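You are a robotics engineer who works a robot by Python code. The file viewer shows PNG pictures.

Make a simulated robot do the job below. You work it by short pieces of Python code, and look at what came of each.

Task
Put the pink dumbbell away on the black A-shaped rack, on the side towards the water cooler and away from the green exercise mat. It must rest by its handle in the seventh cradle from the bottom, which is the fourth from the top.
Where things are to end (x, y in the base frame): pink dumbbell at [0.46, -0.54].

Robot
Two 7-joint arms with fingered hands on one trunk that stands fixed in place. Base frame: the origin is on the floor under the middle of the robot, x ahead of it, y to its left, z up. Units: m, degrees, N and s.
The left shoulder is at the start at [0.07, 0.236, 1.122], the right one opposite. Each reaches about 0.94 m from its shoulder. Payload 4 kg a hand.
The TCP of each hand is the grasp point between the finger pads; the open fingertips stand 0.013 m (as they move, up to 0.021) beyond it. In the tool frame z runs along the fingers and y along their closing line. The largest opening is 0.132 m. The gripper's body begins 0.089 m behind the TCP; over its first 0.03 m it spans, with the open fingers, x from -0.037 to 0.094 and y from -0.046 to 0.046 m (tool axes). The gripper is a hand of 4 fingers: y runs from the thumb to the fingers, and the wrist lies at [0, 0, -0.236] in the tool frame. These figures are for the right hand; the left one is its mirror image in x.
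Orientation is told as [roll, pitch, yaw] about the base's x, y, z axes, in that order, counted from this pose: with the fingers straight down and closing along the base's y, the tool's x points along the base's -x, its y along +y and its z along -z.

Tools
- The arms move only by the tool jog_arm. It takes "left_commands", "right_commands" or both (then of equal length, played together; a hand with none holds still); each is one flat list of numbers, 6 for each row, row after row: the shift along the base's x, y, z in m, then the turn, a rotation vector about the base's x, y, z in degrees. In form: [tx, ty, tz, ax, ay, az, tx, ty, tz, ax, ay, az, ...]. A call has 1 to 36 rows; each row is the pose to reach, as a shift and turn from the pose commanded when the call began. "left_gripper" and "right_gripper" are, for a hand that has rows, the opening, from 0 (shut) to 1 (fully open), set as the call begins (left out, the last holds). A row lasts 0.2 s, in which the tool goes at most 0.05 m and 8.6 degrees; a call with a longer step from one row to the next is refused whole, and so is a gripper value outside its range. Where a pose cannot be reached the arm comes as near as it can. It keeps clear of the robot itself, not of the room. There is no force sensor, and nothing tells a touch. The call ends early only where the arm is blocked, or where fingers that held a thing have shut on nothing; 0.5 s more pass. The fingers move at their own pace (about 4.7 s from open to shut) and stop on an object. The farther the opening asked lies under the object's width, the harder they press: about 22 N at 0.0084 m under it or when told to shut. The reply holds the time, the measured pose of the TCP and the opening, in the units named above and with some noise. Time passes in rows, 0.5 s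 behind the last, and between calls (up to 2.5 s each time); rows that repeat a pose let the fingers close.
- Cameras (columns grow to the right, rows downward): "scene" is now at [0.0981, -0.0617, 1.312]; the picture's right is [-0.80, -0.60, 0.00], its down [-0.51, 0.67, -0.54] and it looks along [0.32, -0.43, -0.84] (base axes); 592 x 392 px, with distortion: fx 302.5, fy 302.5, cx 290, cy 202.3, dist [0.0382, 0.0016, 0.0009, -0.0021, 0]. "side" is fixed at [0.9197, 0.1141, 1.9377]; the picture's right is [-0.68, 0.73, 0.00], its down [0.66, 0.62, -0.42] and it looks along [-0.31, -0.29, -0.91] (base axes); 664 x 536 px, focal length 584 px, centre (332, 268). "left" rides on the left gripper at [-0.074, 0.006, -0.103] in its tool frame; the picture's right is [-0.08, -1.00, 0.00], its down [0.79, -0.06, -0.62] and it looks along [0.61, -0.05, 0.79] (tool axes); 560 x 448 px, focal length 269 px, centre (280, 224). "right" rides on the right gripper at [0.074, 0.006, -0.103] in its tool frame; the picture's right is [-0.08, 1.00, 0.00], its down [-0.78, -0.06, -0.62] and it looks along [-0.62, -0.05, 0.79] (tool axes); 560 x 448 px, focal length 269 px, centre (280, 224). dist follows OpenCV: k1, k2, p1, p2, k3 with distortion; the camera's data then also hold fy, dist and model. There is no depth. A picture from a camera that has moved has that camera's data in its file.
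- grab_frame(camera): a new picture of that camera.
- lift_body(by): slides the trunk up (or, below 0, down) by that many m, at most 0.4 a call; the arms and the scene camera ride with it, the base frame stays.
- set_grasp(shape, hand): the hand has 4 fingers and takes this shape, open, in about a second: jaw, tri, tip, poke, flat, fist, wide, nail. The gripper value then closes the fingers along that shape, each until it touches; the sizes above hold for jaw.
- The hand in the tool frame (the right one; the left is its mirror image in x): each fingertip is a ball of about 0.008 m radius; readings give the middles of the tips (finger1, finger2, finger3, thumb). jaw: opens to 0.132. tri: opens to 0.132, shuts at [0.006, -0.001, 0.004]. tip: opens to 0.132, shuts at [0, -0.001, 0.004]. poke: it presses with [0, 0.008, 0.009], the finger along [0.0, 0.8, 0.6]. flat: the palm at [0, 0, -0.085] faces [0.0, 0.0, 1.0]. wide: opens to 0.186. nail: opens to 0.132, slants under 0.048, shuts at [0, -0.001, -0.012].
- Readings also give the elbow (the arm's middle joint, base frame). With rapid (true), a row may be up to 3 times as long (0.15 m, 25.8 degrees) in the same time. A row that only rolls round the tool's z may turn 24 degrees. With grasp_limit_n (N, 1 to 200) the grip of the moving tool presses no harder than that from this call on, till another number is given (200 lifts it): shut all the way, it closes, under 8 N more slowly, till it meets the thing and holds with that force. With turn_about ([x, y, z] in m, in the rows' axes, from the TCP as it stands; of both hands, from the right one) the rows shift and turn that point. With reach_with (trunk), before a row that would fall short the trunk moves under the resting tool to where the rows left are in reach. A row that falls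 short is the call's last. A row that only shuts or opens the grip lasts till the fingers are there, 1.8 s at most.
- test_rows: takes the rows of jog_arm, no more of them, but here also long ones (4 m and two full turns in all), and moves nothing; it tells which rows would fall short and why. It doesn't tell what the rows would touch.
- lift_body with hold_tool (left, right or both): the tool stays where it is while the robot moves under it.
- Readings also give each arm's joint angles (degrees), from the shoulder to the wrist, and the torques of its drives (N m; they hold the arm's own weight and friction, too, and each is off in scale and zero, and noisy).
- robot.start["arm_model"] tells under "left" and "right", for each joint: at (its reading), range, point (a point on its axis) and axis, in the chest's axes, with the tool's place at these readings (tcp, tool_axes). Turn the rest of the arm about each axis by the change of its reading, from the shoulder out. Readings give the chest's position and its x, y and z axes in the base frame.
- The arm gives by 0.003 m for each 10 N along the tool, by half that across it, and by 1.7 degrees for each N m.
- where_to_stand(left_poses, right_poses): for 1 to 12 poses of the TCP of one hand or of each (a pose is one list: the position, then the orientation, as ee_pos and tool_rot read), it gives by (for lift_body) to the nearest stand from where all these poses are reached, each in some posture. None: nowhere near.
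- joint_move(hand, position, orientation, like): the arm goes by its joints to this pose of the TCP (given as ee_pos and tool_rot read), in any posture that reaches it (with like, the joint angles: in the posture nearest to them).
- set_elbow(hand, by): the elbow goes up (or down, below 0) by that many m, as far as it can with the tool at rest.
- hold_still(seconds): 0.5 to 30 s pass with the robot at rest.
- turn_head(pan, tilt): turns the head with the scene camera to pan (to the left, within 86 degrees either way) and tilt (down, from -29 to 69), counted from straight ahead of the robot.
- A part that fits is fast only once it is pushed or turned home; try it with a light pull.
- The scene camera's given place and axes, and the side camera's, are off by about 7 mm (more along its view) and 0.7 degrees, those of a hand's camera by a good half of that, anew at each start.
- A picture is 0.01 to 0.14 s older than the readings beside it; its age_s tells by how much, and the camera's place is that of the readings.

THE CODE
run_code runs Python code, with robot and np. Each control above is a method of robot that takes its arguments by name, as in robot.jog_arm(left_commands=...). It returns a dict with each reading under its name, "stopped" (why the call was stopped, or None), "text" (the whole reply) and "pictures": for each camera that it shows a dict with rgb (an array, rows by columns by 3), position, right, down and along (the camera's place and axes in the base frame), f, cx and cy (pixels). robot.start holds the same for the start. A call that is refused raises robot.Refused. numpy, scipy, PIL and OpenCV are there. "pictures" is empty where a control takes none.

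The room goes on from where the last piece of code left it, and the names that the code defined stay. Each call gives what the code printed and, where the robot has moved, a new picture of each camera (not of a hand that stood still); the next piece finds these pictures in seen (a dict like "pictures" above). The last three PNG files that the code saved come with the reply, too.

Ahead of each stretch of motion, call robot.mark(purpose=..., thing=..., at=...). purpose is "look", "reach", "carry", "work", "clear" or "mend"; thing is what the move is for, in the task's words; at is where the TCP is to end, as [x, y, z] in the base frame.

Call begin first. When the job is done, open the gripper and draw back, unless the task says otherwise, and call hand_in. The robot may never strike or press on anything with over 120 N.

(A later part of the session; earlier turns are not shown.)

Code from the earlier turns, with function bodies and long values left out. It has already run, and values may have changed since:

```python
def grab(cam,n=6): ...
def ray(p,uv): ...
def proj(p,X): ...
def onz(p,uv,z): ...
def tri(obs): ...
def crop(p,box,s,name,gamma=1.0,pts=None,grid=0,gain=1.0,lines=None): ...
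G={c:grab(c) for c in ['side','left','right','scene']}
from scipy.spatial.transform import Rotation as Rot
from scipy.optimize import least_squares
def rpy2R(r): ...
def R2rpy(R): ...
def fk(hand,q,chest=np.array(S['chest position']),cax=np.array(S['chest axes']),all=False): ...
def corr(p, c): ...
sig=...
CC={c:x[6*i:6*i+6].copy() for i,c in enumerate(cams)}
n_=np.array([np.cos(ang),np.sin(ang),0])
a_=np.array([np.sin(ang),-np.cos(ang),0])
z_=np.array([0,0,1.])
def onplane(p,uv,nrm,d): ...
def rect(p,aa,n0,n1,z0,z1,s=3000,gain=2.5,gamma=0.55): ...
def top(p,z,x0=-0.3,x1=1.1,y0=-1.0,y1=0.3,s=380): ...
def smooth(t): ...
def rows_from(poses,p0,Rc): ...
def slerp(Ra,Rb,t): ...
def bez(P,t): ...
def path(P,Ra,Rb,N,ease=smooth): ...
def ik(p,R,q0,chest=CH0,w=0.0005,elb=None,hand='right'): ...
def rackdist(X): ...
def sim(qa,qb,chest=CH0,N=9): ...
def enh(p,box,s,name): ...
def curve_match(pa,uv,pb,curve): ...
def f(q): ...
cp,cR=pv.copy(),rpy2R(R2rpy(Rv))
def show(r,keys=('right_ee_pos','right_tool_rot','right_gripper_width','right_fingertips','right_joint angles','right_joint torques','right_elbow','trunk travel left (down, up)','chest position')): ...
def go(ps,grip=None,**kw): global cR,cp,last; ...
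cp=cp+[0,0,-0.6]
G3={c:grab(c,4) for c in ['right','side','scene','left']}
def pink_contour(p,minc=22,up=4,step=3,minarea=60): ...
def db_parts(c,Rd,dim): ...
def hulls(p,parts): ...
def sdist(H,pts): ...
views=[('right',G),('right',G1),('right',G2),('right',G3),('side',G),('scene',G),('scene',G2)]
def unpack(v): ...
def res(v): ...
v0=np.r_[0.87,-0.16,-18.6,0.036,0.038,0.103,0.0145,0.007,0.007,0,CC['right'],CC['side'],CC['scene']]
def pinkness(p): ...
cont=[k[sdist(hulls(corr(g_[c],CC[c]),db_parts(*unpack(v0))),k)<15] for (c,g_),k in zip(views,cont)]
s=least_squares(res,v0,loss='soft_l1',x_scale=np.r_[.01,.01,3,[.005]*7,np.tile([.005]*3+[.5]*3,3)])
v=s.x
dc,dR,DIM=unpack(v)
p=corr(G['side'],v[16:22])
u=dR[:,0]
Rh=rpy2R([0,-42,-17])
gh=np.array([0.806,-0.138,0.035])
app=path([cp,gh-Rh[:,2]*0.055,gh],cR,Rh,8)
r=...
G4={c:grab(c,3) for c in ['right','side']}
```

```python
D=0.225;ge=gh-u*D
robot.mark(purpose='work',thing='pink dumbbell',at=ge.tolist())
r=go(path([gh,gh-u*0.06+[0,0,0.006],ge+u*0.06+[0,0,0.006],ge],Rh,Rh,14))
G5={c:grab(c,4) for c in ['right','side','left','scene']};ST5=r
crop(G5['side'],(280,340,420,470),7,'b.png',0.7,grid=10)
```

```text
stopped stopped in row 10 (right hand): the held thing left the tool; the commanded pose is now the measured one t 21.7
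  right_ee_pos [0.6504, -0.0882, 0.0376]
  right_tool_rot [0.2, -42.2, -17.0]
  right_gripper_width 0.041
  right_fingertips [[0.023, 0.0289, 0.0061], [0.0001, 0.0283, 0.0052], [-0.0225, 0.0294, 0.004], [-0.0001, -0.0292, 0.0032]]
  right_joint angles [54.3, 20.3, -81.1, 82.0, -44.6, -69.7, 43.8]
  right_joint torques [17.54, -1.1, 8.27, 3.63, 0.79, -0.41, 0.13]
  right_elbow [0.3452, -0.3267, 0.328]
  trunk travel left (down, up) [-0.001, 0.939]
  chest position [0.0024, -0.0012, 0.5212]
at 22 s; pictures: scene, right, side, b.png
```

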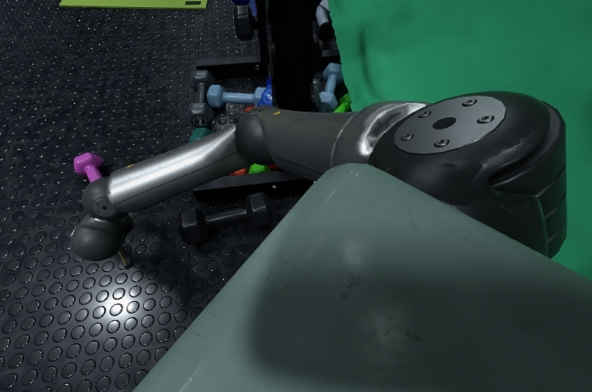

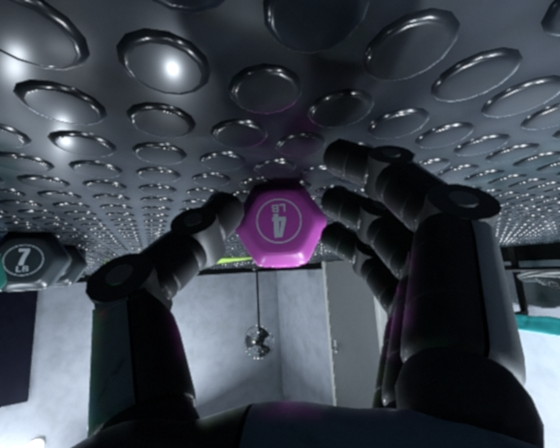

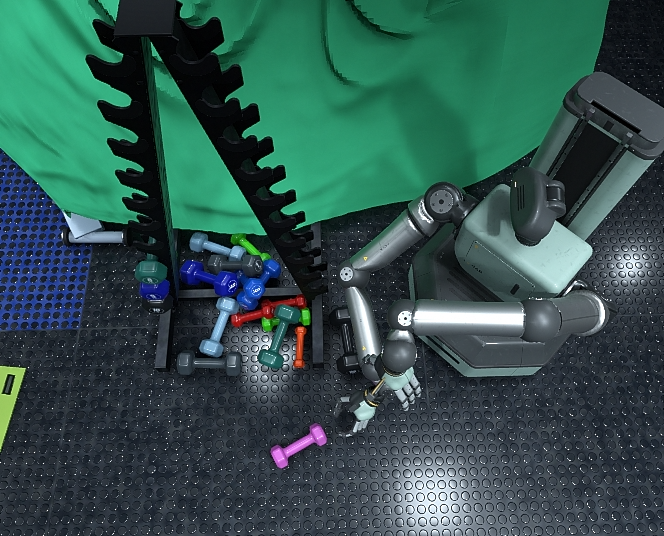

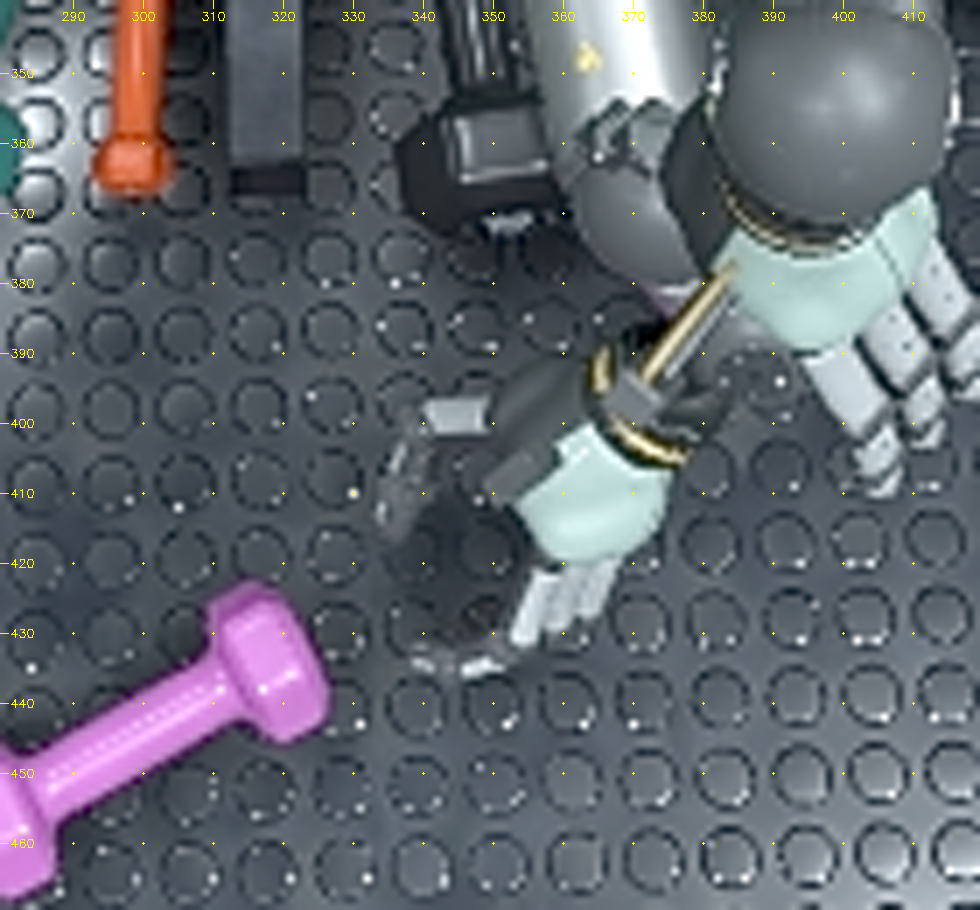

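```python
def fit_floor(Gs,cams_,c0,yaw0,gate=6,plot=True):
    ps=[corr(Gs[c],CC[c]) for c in cams_];ks=[pink_contour(p,step=2) for p in ps]
    w=np.r_[c0[:2],yaw0]
    mk=lambda w:db_parts(np.r_[w[:2],0.033],Rot.from_euler('z',w[2],degrees=True).as_matrix(),DIM)
    for gt in (25,gate):
        kk=[k[np.abs(sdist(hulls(p,mk(w)),k))<gt] for p,k in zip(ps,ks)]
        s=least_squares(lambda w:np.concatenate([sdist(hulls(p,mk(w)),k) for p,k in zip(ps,kk)]),w,loss='cauchy',f_scale=1.0 if gt==gate else 4,x_scale=[.01,.01,3]);w=s.x
    print('fit',w,np.median(np.abs(s.fun)))
    if plot:
        for p,k,nm in zip(ps,kk,'abc'):
            H=hulls(p,mk(w));A=np.vstack([h for h,_ in H]);lo=np.maximum(A.min(0)-25,0).astype(int);hi=np.minimum(A.max(0)+25,p['rgb'].shape[1::-1]).astype(int)
            crop(p,(lo[0],lo[1],hi[0],hi[1]),max(2,int(800/max(hi-lo))),nm+'.png',0.7,pts=k,lines=[(h,(0,255,0)) for h,_ in H])
    return np.r_[w[:2],0.033],w[2]
cp=np.array(r['right_ee_pos']);cR=rpy2R(r['right_tool_rot'])
dc,dyaw=fit_floor(G5,['side','right'],np.array([0.79,-0.133]),-18)
u=np.array([np.cos(np.radians(dyaw)),np.sin(np.radians(dyaw)),0])
Rh=rpy2R([0,-40,dyaw]);gh=dc+u*(-0.0698+0.028)-Rh[:,2]*0.005;gh[2]=0.0365;print(gh)
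app=path([cp,cp+u*0.03+[0,0,0.008],gh-u*0.03+[0,0,0.008],gh],cR,Rh,14,ease=lambda t:smooth(t**1.3))
ge=gh-u*0.14
print(robot.test_rows(right_commands=rows_from(app+path([gh,ge],Rh,Rh,6),cp,cR))['text'])
```

```text
fit [  0.7945  -0.1341 -16.8137] 0.3736736807056005
[ 0.7514 -0.1211  0.0365]
every row is in reach
right fingertips at the last pose, as now bent (base frame): [[0.612, -0.048, 0.018], [0.628, -0.054, 0.034], [0.645, -0.058, 0.048], [0.61, -0.109, 0.035]]
at 22 s; pictures: scene, side, a.png, b.png
```

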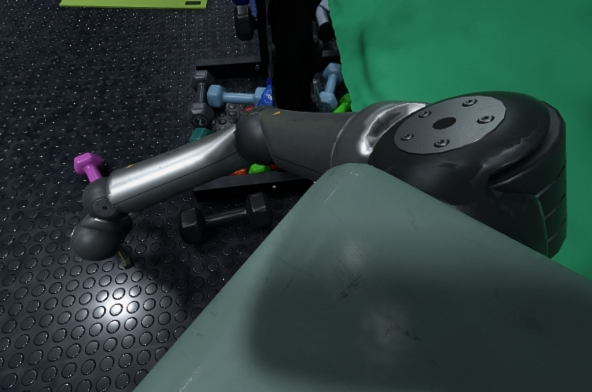

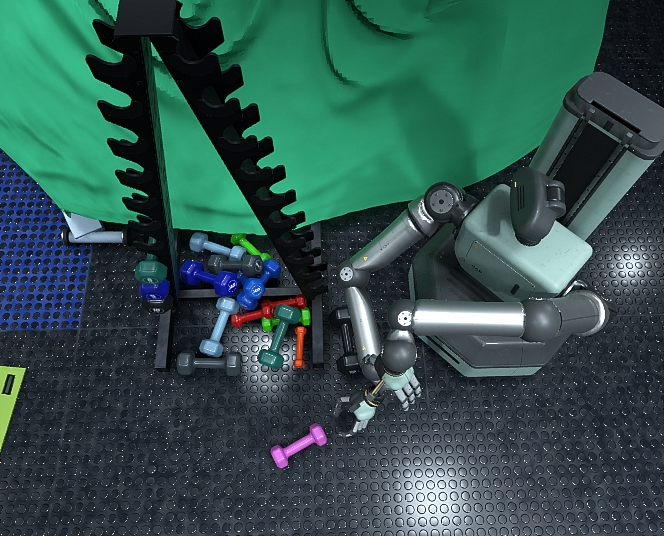

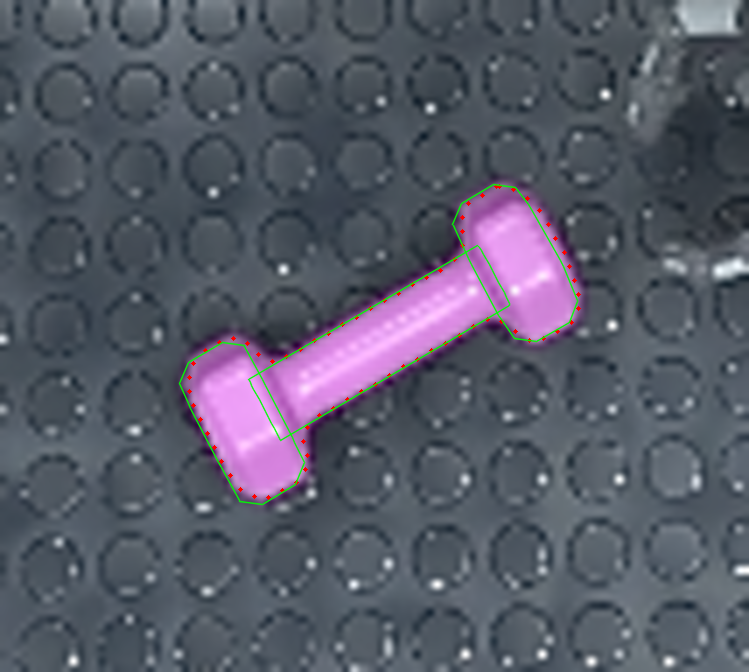

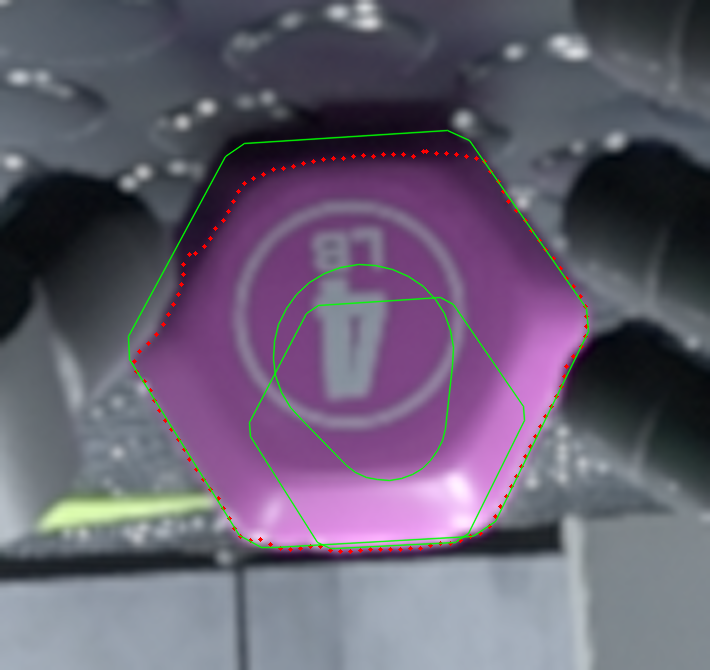

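```python
robot.mark(purpose='mend',thing='pink dumbbell',at=gh.tolist())
r=go(app,grip=0.70)
if r['stopped'] is None and np.linalg.norm(np.array(r['right_ee_pos'])-gh)<0.005:
    r=go([(gh,Rh)],grip=0.0)
G6={c:grab(c,3) for c in ['right','side']}
crop(G6['side'],(250,370,390,485),7,'b.png',0.7,grid=10)
```

```text
stopped None t 26.1
  right_ee_pos [0.751, -0.1204, 0.0364]
  right_tool_rot [0.1, -39.9, -17.1]
  right_gripper_width 0.0908
  right_fingertips [[0.0228, 0.0546, 0.006], [0.0, 0.0539, 0.005], [-0.0233, 0.0537, 0.0057], [-0.0002, -0.0566, 0.0036]]
  right_joint angles [61.0, 14.7, -81.6, 58.4, -37.7, -52.5, 31.4]
  right_joint torques [21.7, -0.61, 7.47, 2.8, 1.14, -0.33, 0.12]
  right_elbow [0.3715, -0.2927, 0.3581]
  trunk travel left (down, up) [-0.001, 0.939]
  chest position [0.0027, -0.0013, 0.5212]
stopped None t 30.0
  right_ee_pos [0.7521, -0.1201, 0.0385]
  right_tool_rot [0.6, -39.9, -16.5]
  right_gripper_width 0.0311
  right_fingertips [[0.0234, 0.0316, 0.0046], [0.0002, 0.0171, 0.0051], [-0.023, 0.012, 0.0058], [-0.0002, -0.0249, 0.0027]]
  right_joint angles [61.1, 15.2, -82.1, 58.9, -37.2, -51.6, 30.9]
  right_joint torques [20.07, -0.54, 6.46, 3.18, 0.83, -0.49, 0.48]
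  right_elbow [0.3718, -0.297, 0.3616]
  trunk travel left (down, up) [-0.001, 0.939]
  chest position [0.0028, -0.0013, 0.5212]
at 30 s; pictures: scene, right, side, b.png
```

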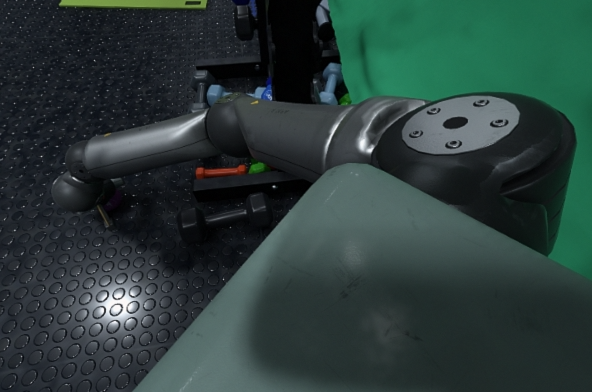

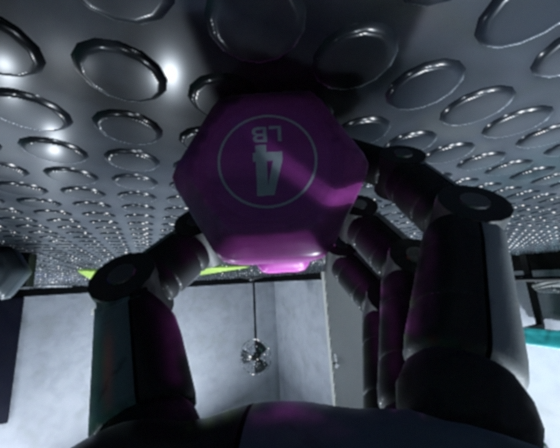

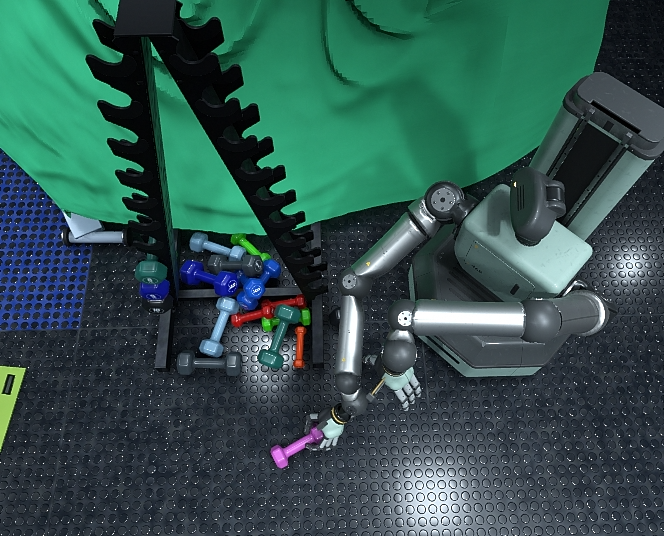

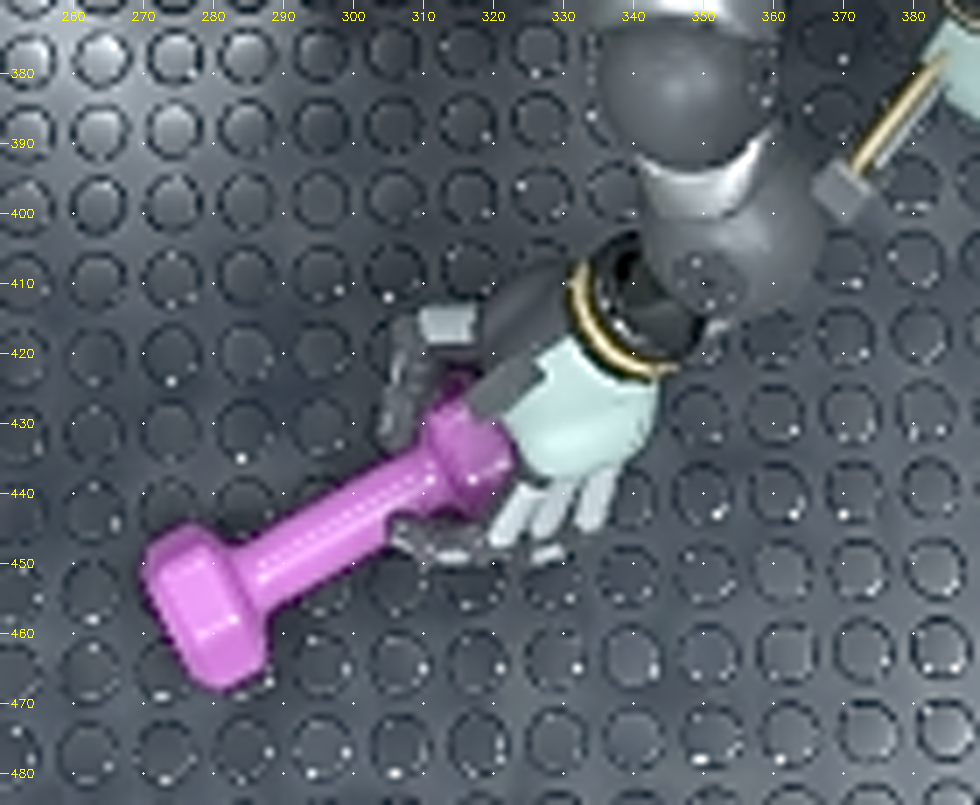

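```python
ge=gh-u*0.145+[0,0,0.002]
robot.mark(purpose='work',thing='pink dumbbell',at=ge.tolist())
r=go(path([gh,gh-u*0.03+[0,0,0.007],ge+u*0.04+[0,0,0.005],ge],Rh,Rh,12))
G7={c:grab(c,4) for c in ['right','side','left','scene']};ST7=r
crop(G7['side'],(280,340,420,470),7,'b.png',0.7,grid=10)
```

```text
stopped None t 32.7
  right_ee_pos [0.6146, -0.0805, 0.0402]
  right_tool_rot [-0.1, -40.5, -16.7]
  right_gripper_width 0.0301
  right_fingertips [[0.0232, 0.033, 0.0053], [0.0001, 0.0162, 0.0047], [-0.0232, 0.0076, 0.0041], [-0.0002, -0.0249, 0.0027]]
  right_joint angles [49.4, 20.8, -75.5, 87.3, -51.4, -74.7, 46.7]
  right_joint torques [15.79, -3.44, 7.33, 6.77, 0.44, 0.03, 0.32]
  right_elbow [0.3294, -0.3311, 0.3094]
  trunk travel left (down, up) [-0.001, 0.939]
  chest position [0.0027, -0.0013, 0.5212]
at 33 s; pictures: scene, right, side, b.png
```

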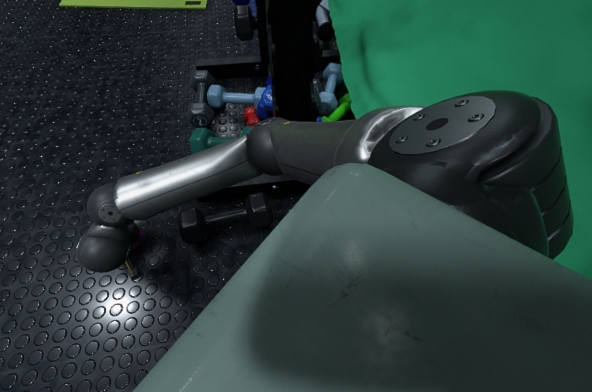

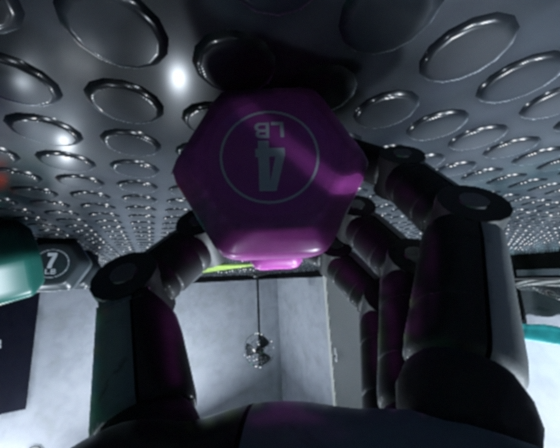

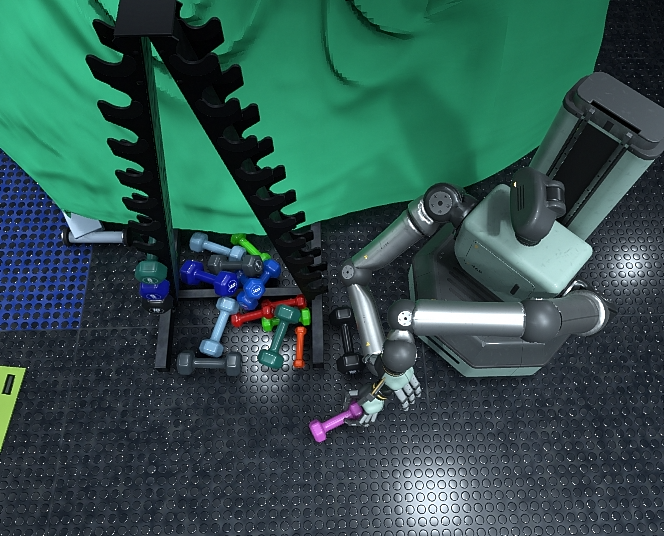

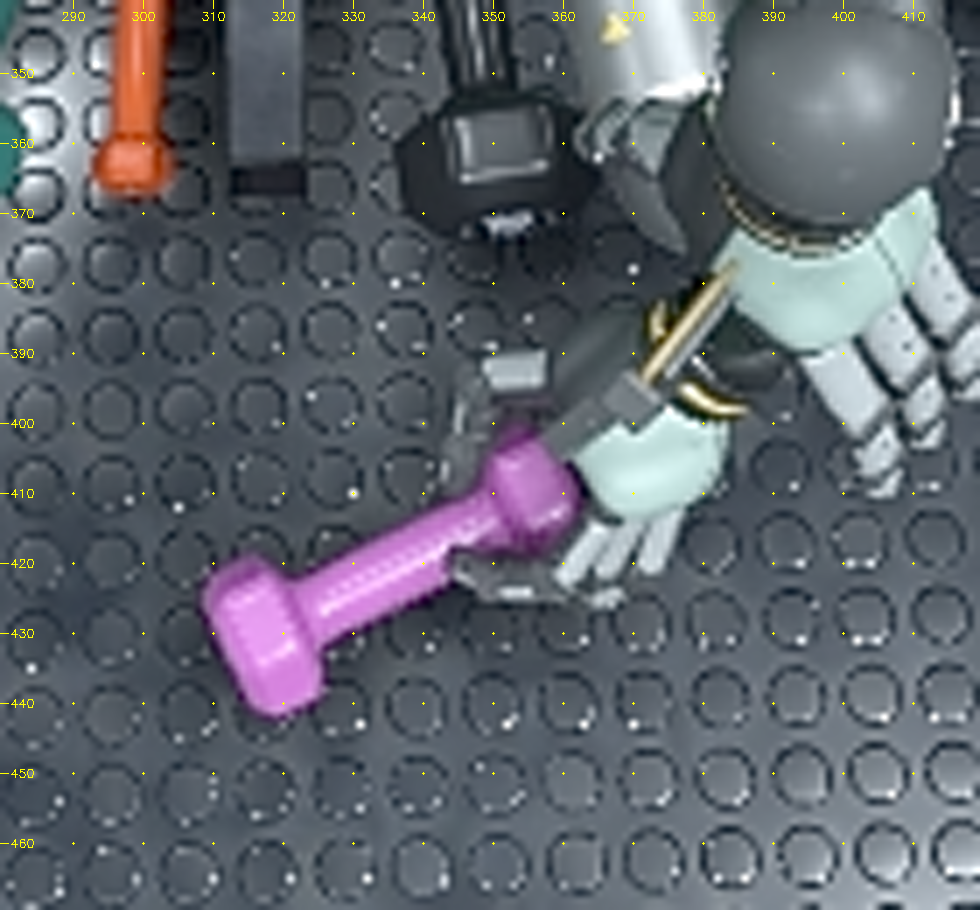

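```python
dc,dyaw=fit_floor(G7,['side','right'],np.array([0.656,-0.097]),-17,gate=3)
u=np.array([np.cos(np.radians(dyaw)),np.sin(np.radians(dyaw)),0])
Rv=rpy2R([0,0,dyaw]);gv=np.r_[dc[:2],0.031]
ov=path([cp,cp+u*0.025+[0,0,0.004],gv+[0,0,0.008],gv],cR,Rv,11,ease=lambda t:smooth(t**1.2))
print(robot.test_rows(right_commands=rows_from(ov+path([gv,gv+[-0.03,0,0.1]],Rv,Rv,5),cp,cR))['text'])
# finger geometry from the hand camera
def totool(p,st):
    R=rpy2R(st['right_tool_rot']);q=dict(p);q['position']=R.T@(p['position']-np.array(st['right_ee_pos']))
    for k in('right','down','along'):q[k]=R.T@p[k]
    return q
pt=totool(corr(G5['right'],CC['right']),ST5);ex=np.array([1.,0,0])
for nm,uv,xx in [('f1 tip',(340,158),0.023),('f1 dip',(394,153),0.0325),('f1 pip',(468,201),0.0335),('th tip',(226,213),0),('th ip',(195,219),0.011),('th mcp',(122,274),0.012)]:print(nm,onplane(pt,uv,ex,xx))
crop(G5['right'],(60,100,560,448),2,'c.png',0.5,grid=20,gain=1.5)
```

```text
fit [  0.6633  -0.1012 -19.6457] 0.9925093945825836
every row is in reach
right fingertips at the last pose, as now bent (base frame): [[0.623, -0.061, 0.127], [0.638, -0.085, 0.127], [0.657, -0.1, 0.128], [0.625, -0.124, 0.13]]
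f1 tip [0.023  0.0297 0.0036]
f1 dip [ 0.0325  0.0451 -0.0153]
f1 pip [ 0.0335  0.0527 -0.0488]
th tip [ 0.     -0.025  -0.0003]
th ip [ 0.011  -0.0328 -0.0188]
th mcp [ 0.012  -0.0495 -0.0481]
at 33 s; pictures: scene, side, a.png, b.png, c.png
```

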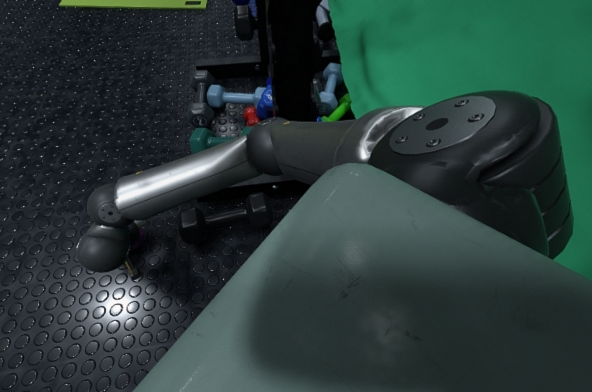

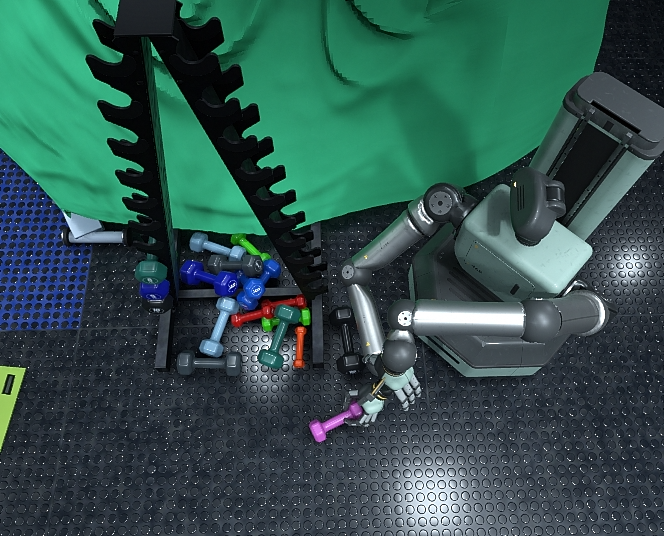

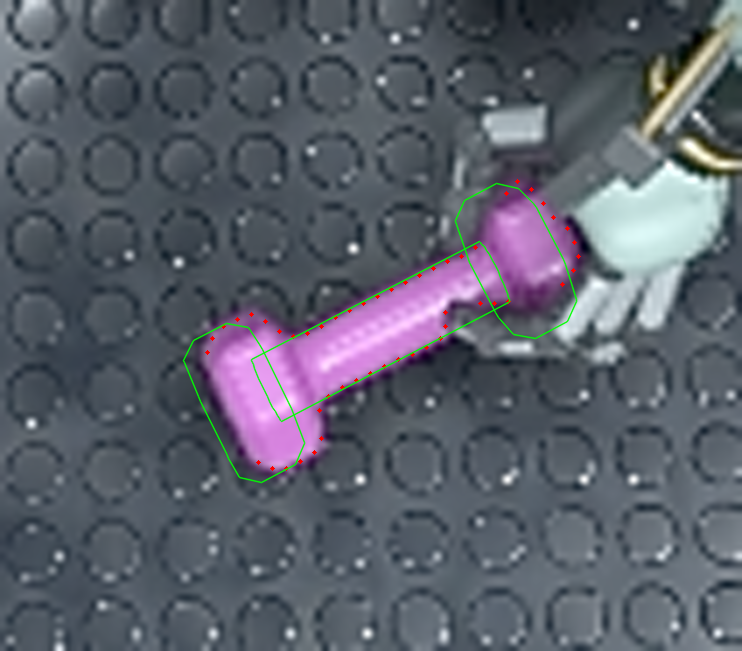

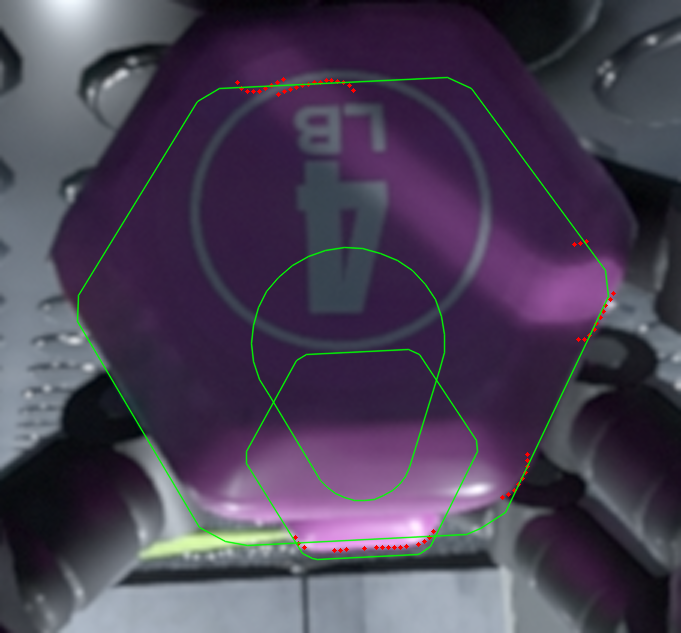

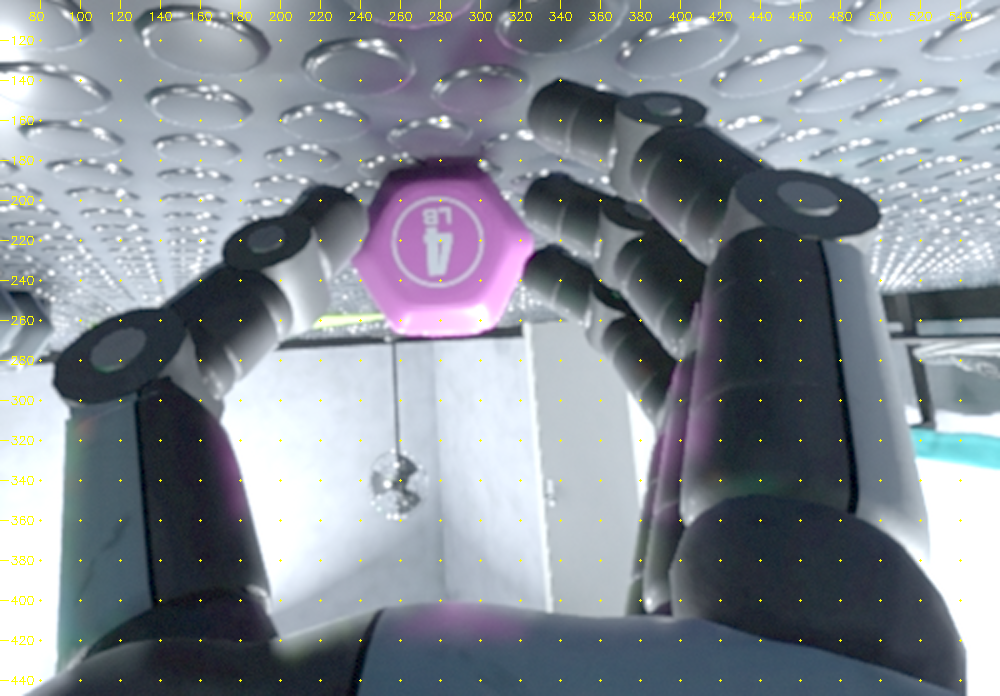

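```python
dc,dyaw=fit_floor(G7,['side'],np.array([0.654,-0.097]),-18,gate=1.5,plot=False)
assert np.linalg.norm(dc[:2]-[0.655,-0.097])<0.005
u=np.array([np.cos(np.radians(dyaw)),np.sin(np.radians(dyaw)),0])
Rv=rpy2R([0,0,dyaw]);gv=np.r_[dc[:2],0.032]
ov=path([cp,cp+u*0.025+[0,0,0.004],gv+[0,0,0.008],gv],cR,Rv,12,ease=lambda t:smooth(t**1.3))
robot.mark(purpose='reach',thing='pink dumbbell',at=gv.tolist())
r=go(ov,grip=0.48)
G8={c:grab(c,5) for c in ['right','side','left','scene']};ST8=r
p=corr(G8['right'],CC['right']);crop(p,(100,0,460,330),3,'a.png',0.6,lines=[(h,(0,255,0)) for h,_ in hulls(p,db_parts(dc,Rot.from_euler('z',dyaw,degrees=True).as_matrix(),DIM))],grid=20)
```

```text
fit [  0.6543  -0.0975 -20.056 ] 0.19257903112850272
stopped None t 35.5
  right_ee_pos [0.6537, -0.0962, 0.0319]
  right_tool_rot [0.0, 0.1, -20.0]
  right_gripper_width 0.0632
  right_fingertips [[0.0225, 0.0401, 0.0054], [-0.0008, 0.0388, 0.0055], [-0.0232, 0.0399, 0.0047], [-0.0003, -0.0411, 0.0038]]
  right_joint angles [64.6, -0.2, -46.8, 22.8, -76.5, -47.5, 26.7]
  right_joint torques [22.43, -0.94, 2.85, 5.3, 0.07, -0.07, 0.21]
  right_elbow [0.3948, -0.2114, 0.3927]
  trunk travel left (down, up) [-0.001, 0.939]
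  chest position [0.0028, -0.0011, 0.5214]
at 35 s; pictures: scene, right, side, a.png
```

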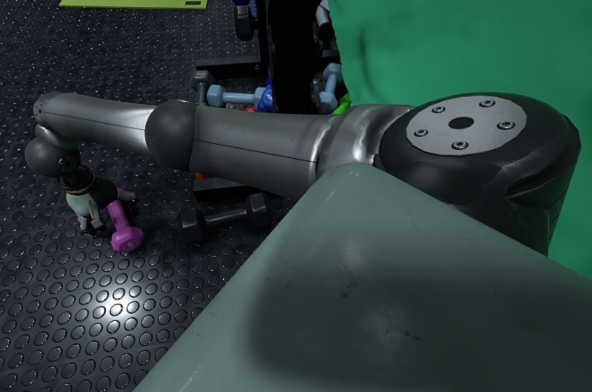

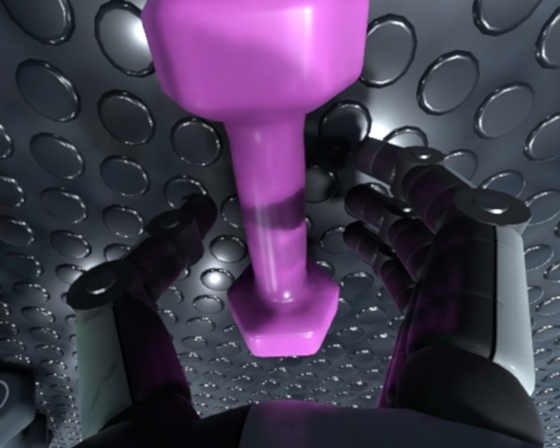

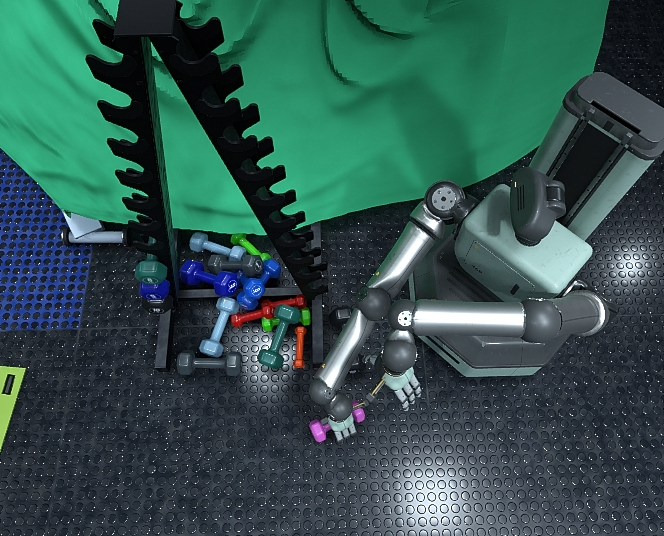

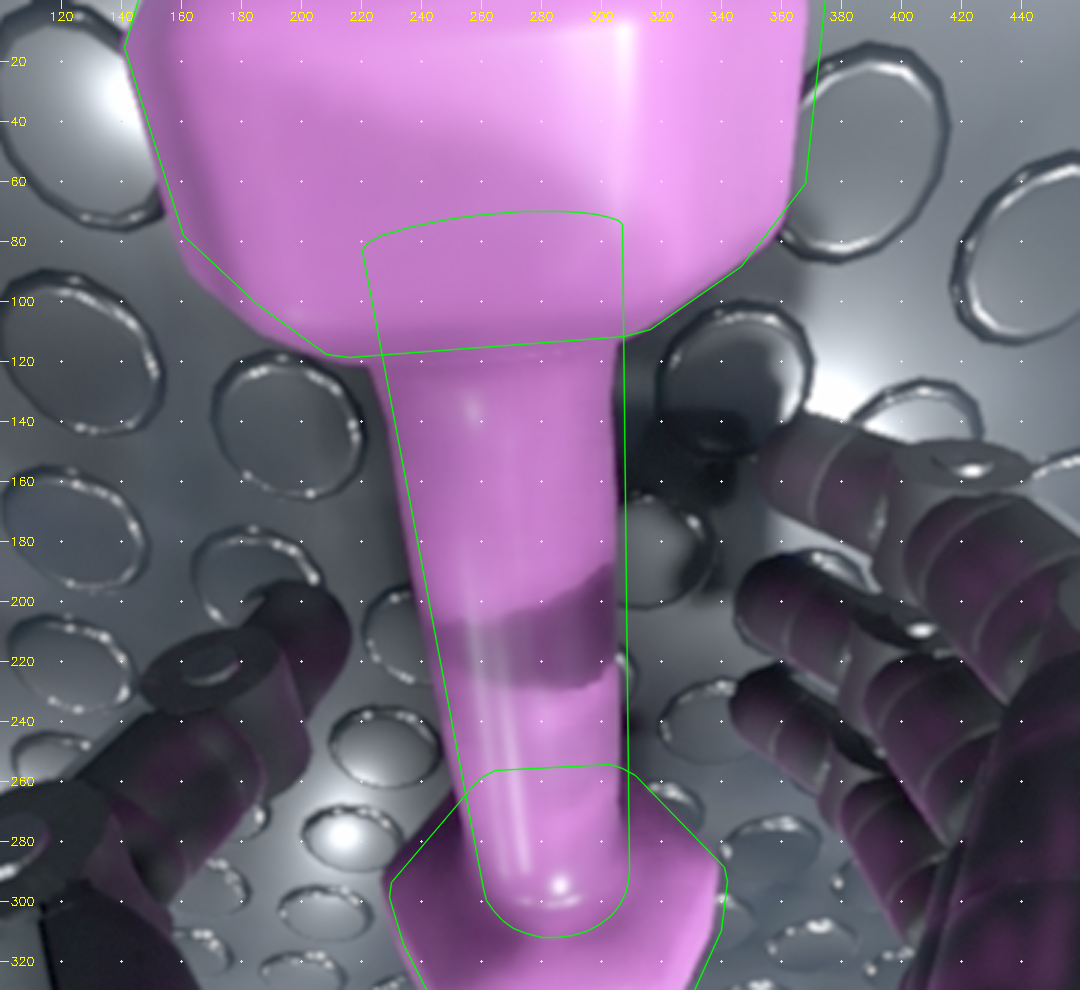

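```python
views2=[('right',G8),('scene',G8),('side',G8)]
dR2=Rot.from_euler('z',dyaw,degrees=True).as_matrix()
cont2=[pink_contour(g_[c],minarea=30) for c,g_ in views2]
cont2=[k[np.abs(sdist(hulls(corr(g_[c],CC[c]),db_parts(dc,dR2,DIM)),k))<gt] for (c,g_),k,gt in zip(views2,cont2,(7,2,1.5))]
def res2(w):
    v=w[:28];cc={'right':v[10:16],'side':v[16:22],'scene':v[22:28]}
    parts=db_parts(np.r_[w[28:30],v[3]*0.891+v[9]],Rot.from_euler('z',w[30],degrees=True).as_matrix(),v[3:9])
    p1=db_parts(*unpack(v))
    r=[sdist(hulls(corr(g_[c],cc[c]),p1),k) for (c,g_),k in zip(views,cont)]
    r+=[sdist(hulls(corr(g_[c],cc[c]),parts),k)/1.5 for (c,g_),k in zip(views2,cont2)]
    r+=[(cc[c]-CC[c])/(0.4*sig[c]) for c in cc]+[[v[9]/0.001]]
    return np.concatenate(r)
s=least_squares(res2,np.r_[v,dc[:2],dyaw],loss='soft_l1',x_scale=np.r_[.01,.01,3,[.005]*7,np.tile([.005]*3+[.5]*3,3),.01,.01,3]);w=s.x;print(w)
c8=np.r_[w[28:30],w[3]*0.891+w[9]];R8=rpy2R(ST8['right_tool_rot']);print(c8,R8.T@(c8-ST8['right_ee_pos']))
p=corr(G8['right'],w[10:16]);pt=totool(p,ST8)
L=[(h,(0,255,0)) for h,_ in hulls(p,db_parts(c8,Rot.from_euler('z',w[30],degrees=True).as_matrix(),w[3:9]))]
sph=np.random.randn(600,3);sph/=np.linalg.norm(sph,axis=1)[:,None]
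L+=[(h,(0,255,255)) for h,_ in hulls(pt,[np.array(t)+0.008*sph for t in ST8['right_fingertips']])]
crop(p,(100,0,460,370),3,'a.png',0.6,lines=L)
```

```text
[  0.8695  -0.1588 -18.1673   0.0349   0.0301   0.109    0.0151   0.0061
   0.0046   0.0011   0.0005  -0.0014  -0.004   -0.3248   0.2629  -0.132
   0.003    0.0001   0.0031  -0.0498   0.122   -0.4765   0.001    0.0036
  -0.      -0.9156   0.2512  -0.3604   0.6538  -0.0989 -20.1865]
[ 0.6538 -0.0989  0.0322] [-0.0011 -0.0025 -0.0003]
at 35 s; pictures: a.png
```

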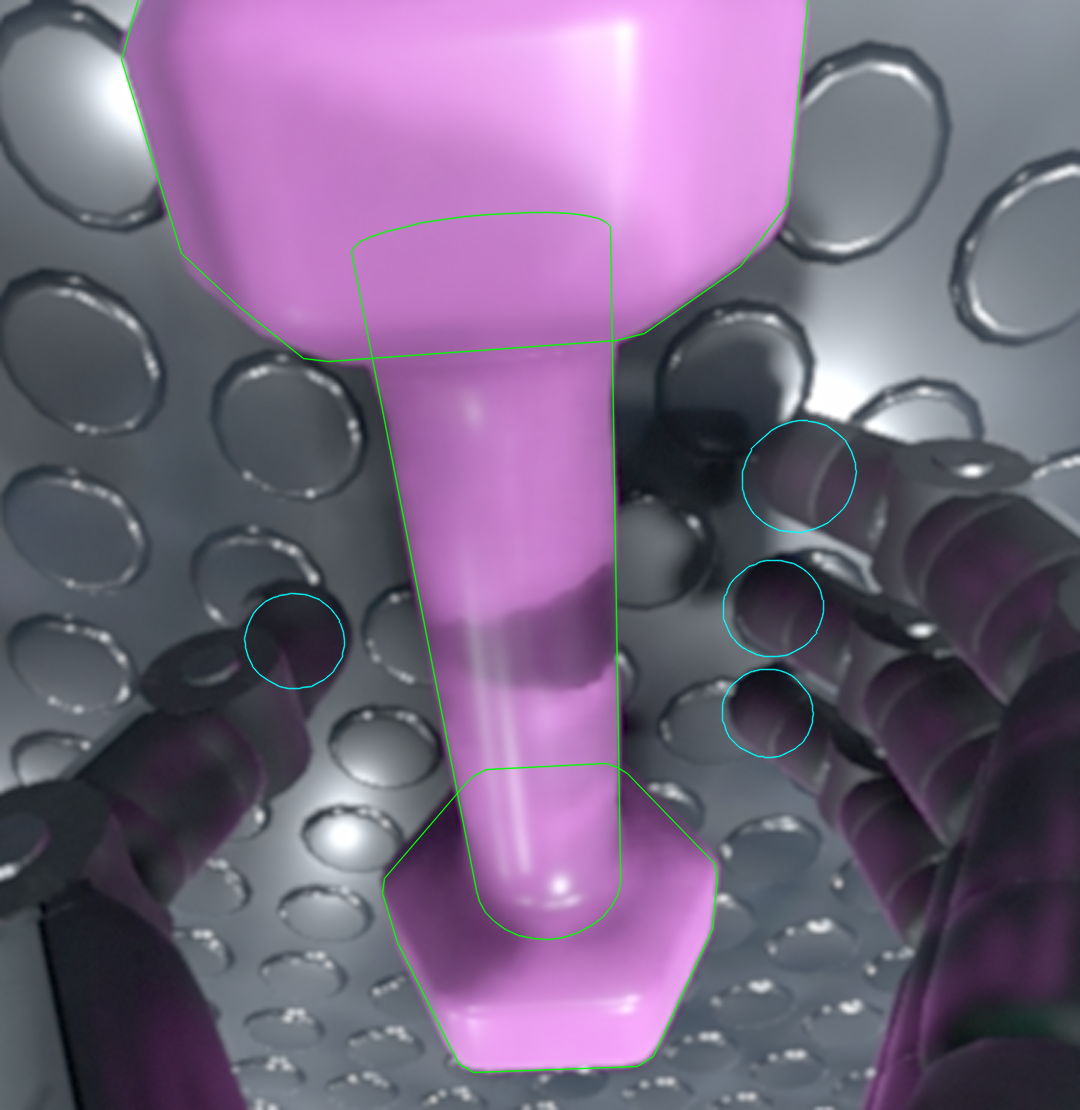

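```python
DIM=w[3:9].copy()
gv=cp+Rv@np.array([-0.002,-0.002,0.0027]);print(gv)
robot.mark(purpose='reach',thing='pink dumbbell',at=gv.tolist())
r=go(path([cp,gv],Rv,Rv,3)+[(gv,Rv)]*5,grip=0.0)
G9={c:grab(c,4) for c in ['right','scene']};ST9=r
```

```text
[ 0.6555 -0.1001  0.0293]
stopped None t 37.5
  right_ee_pos [0.6549, -0.0998, 0.0299]
  right_tool_rot [-0.1, 0.1, -20.0]
  right_gripper_width 0.0241
  right_fingertips [[0.0232, 0.0193, 0.0047], [-0.0002, 0.0203, 0.0055], [-0.0229, 0.0202, 0.0051], [-0.0004, -0.0223, 0.004]]
  right_joint angles [64.5, 0.1, -46.9, 22.4, -75.9, -47.3, 25.8]
  right_joint torques [23.21, -1.21, 2.98, 5.12, -0.03, -0.18, 0.13]
  right_elbow [0.3935, -0.2151, 0.3908]
  trunk travel left (down, up) [-0.001, 0.939]
  chest position [0.0029, -0.0012, 0.5214]
at 37 s; pictures: scene, right, side
```

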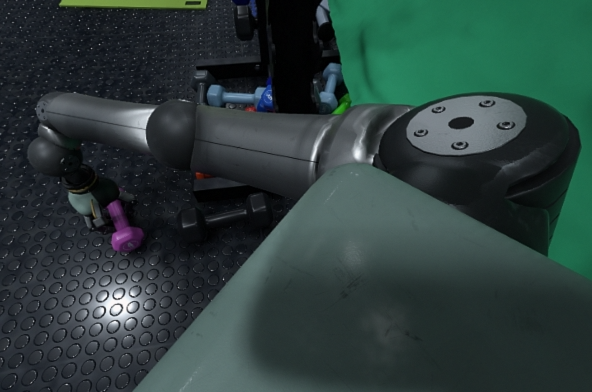

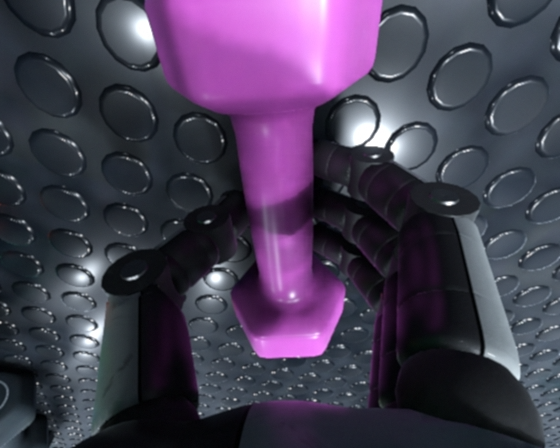

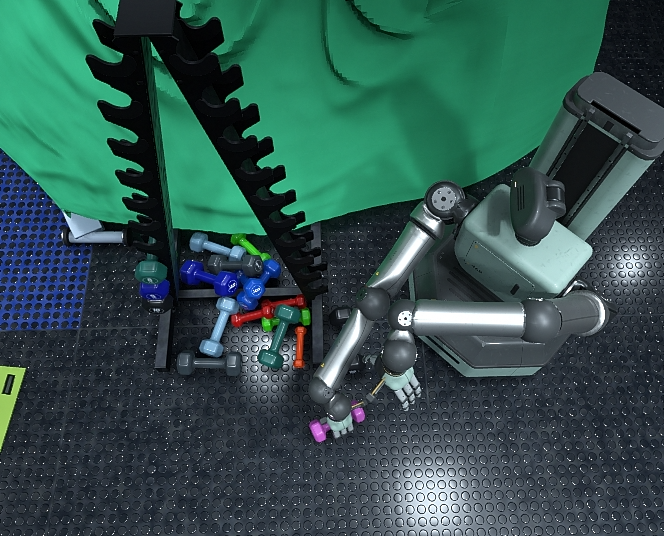

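```python
def rpath(P,ra,rb,N,ease=smooth):
    ra=np.array(ra,float);rb=np.array(rb,float)
    return [(bez(P,ease((i+1)/N)),rpy2R(ra+(rb-ra)*ease((i+1)/N))) for i in range(N)]
def W(nn,aa,zz): return nn*n_+aa*a_+zz*z_
p1=gv+[-0.003,0,0.05]
l1=path([gv,p1],Rv,Rv,6)
p2=np.array([0.67,-0.16,0.16])
l2=rpath([p1,[0.66,-0.11,0.14],p2],[0,0,dyaw],[70,0,-105],20)
l3=rpath([p2,W(-0.57,0.15,0.13),W(-0.595,-0.05,0.09)],[70,0,-105],[75,0,-134.8],9)
print(robot.test_rows(right_commands=rows_from(l1+l2+l3[:5],cp,cR))['text'])
q=np.array(r['right_joint angles']);ch=np.array(r['chest position'])
for pp,RR in (l1+l2+l3)[::2]:
    q,e1,e2,el=ik(pp,RR,q,ch);print(pp.round(2),q.round(0),round(e1,4),el.round(2),rackdist(el).round(2))
robot.mark(purpose='carry',thing='pink dumbbell',at=[0.468,-0.542,0.865])
r=go(l1)
G10={c:grab(c,4) for c in ['right','scene']};ST10=r
```

```text
every row is in reach
right fingertips at the last pose, as now bent (base frame): [[0.517, -0.311, 0.14], [0.505, -0.331, 0.14], [0.493, -0.35, 0.14], [0.493, -0.323, 0.101]]
[ 0.66 -0.1   0.03] [ 65.   0. -47.  22. -76. -47.  25.] 0.0 [ 0.39 -0.21  0.39] [0.21]
[ 0.65 -0.1   0.05] [ 65.   1. -46.  26. -81. -48.  31.] 0.0 [ 0.39 -0.22  0.4 ] [0.2]
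[ 0.65 -0.1   0.08] [ 59.  -2. -16.  31. -84. -77.  24.] 0.0006 [ 0.38 -0.22  0.37] [0.2]
[ 0.65 -0.1   0.08] [ 56.  -4.  -6.  34. -84. -87.  21.] 0.0001 [ 0.37 -0.21  0.35] [0.2]
[ 0.65 -0.1   0.09] [ 51.  -7.   8.  42. -84. -96.  19.] 0.0001 [ 0.36 -0.2   0.33] [0.22]
[ 0.65 -0.1   0.1 ] [  45.  -11.   20.   54.  -84. -102.   19.] 0.0001 [ 0.33 -0.18  0.3 ] [0.24]
[ 0.66 -0.11  0.11] [ 39. -14.  25.  68. -84. -99.  23.] 0.0 [ 0.31 -0.16  0.28] [0.25]
[ 0.66 -0.12  0.12] [ 29. -10.  17.  84. -75. -86.  29.] 0.0 [ 0.26 -0.18  0.24] [0.25]
[ 0.66 -0.12  0.14] [ 18.   1.   0.  98. -49. -71.  31.] 0.0 [ 0.21 -0.24  0.2 ] [0.24]
[ 0.66 -0.14  0.15] [ 13.  15. -21. 105. -12. -62.  30.] 0.0 [ 0.18 -0.32  0.2 ] [0.2]
[ 0.67 -0.15  0.15] [ 15.  21. -40. 105.  28. -57.  19.] 0.0 [ 0.18 -0.34  0.21] [0.19]
[ 0.67 -0.15  0.16] [ 17.  17. -47. 101.  51. -49.   8.] 0.0 [ 0.19 -0.32  0.2 ] [0.2]
[ 0.67 -0.16  0.16] [ 18.  14. -49.  97.  60. -44.   5.] 0.0 [ 0.19 -0.3   0.2 ] [0.2]
[ 0.66 -0.17  0.16] [ 16.  15. -49.  98.  63. -43.   3.] 0.0 [ 0.19 -0.3   0.2 ] [0.21]
[ 0.59 -0.23  0.14] [  7.  20. -49. 107.  74. -38.  -1.] 0.0 [ 0.13 -0.33  0.19] [0.23]
[ 0.5  -0.33  0.12] [ -5.  29. -47. 115.  83. -32.   3.] 0.0 [ 0.06 -0.38  0.21] [0.27]
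[ 0.42 -0.41  0.1 ] [-19.  34. -39. 116.  84. -27.  12.] 0.0 [-0.01 -0.41  0.23] [0.34]
[ 0.39 -0.45  0.09] [-25.  36. -35. 115.  84. -26.  18.] 0.0 [-0.03 -0.42  0.25] [0.36]
stopped None t 39.0
  right_ee_pos [0.6518, -0.101, 0.0805]
  right_tool_rot [0.0, 0.2, -20.2]
  right_gripper_width 0.023
  right_fingertips [[0.0232, 0.0193, 0.0047], [-0.0005, 0.0191, 0.0061], [-0.0234, 0.0184, 0.0068], [-0.0002, -0.0216, 0.0036]]
  right_joint angles [54.7, -5.1, -0.9, 35.5, -84.8, -92.2, 19.7]
  right_joint torques [32.01, -4.24, 1.44, 12.06, 0.21, 0.18, 0.17]
  right_elbow [0.3727, -0.2009, 0.3477]
  trunk travel left (down, up) [-0.001, 0.939]
  chest position [0.0026, -0.0007, 0.5221]
at 39 s; pictures: scene, right, side
```

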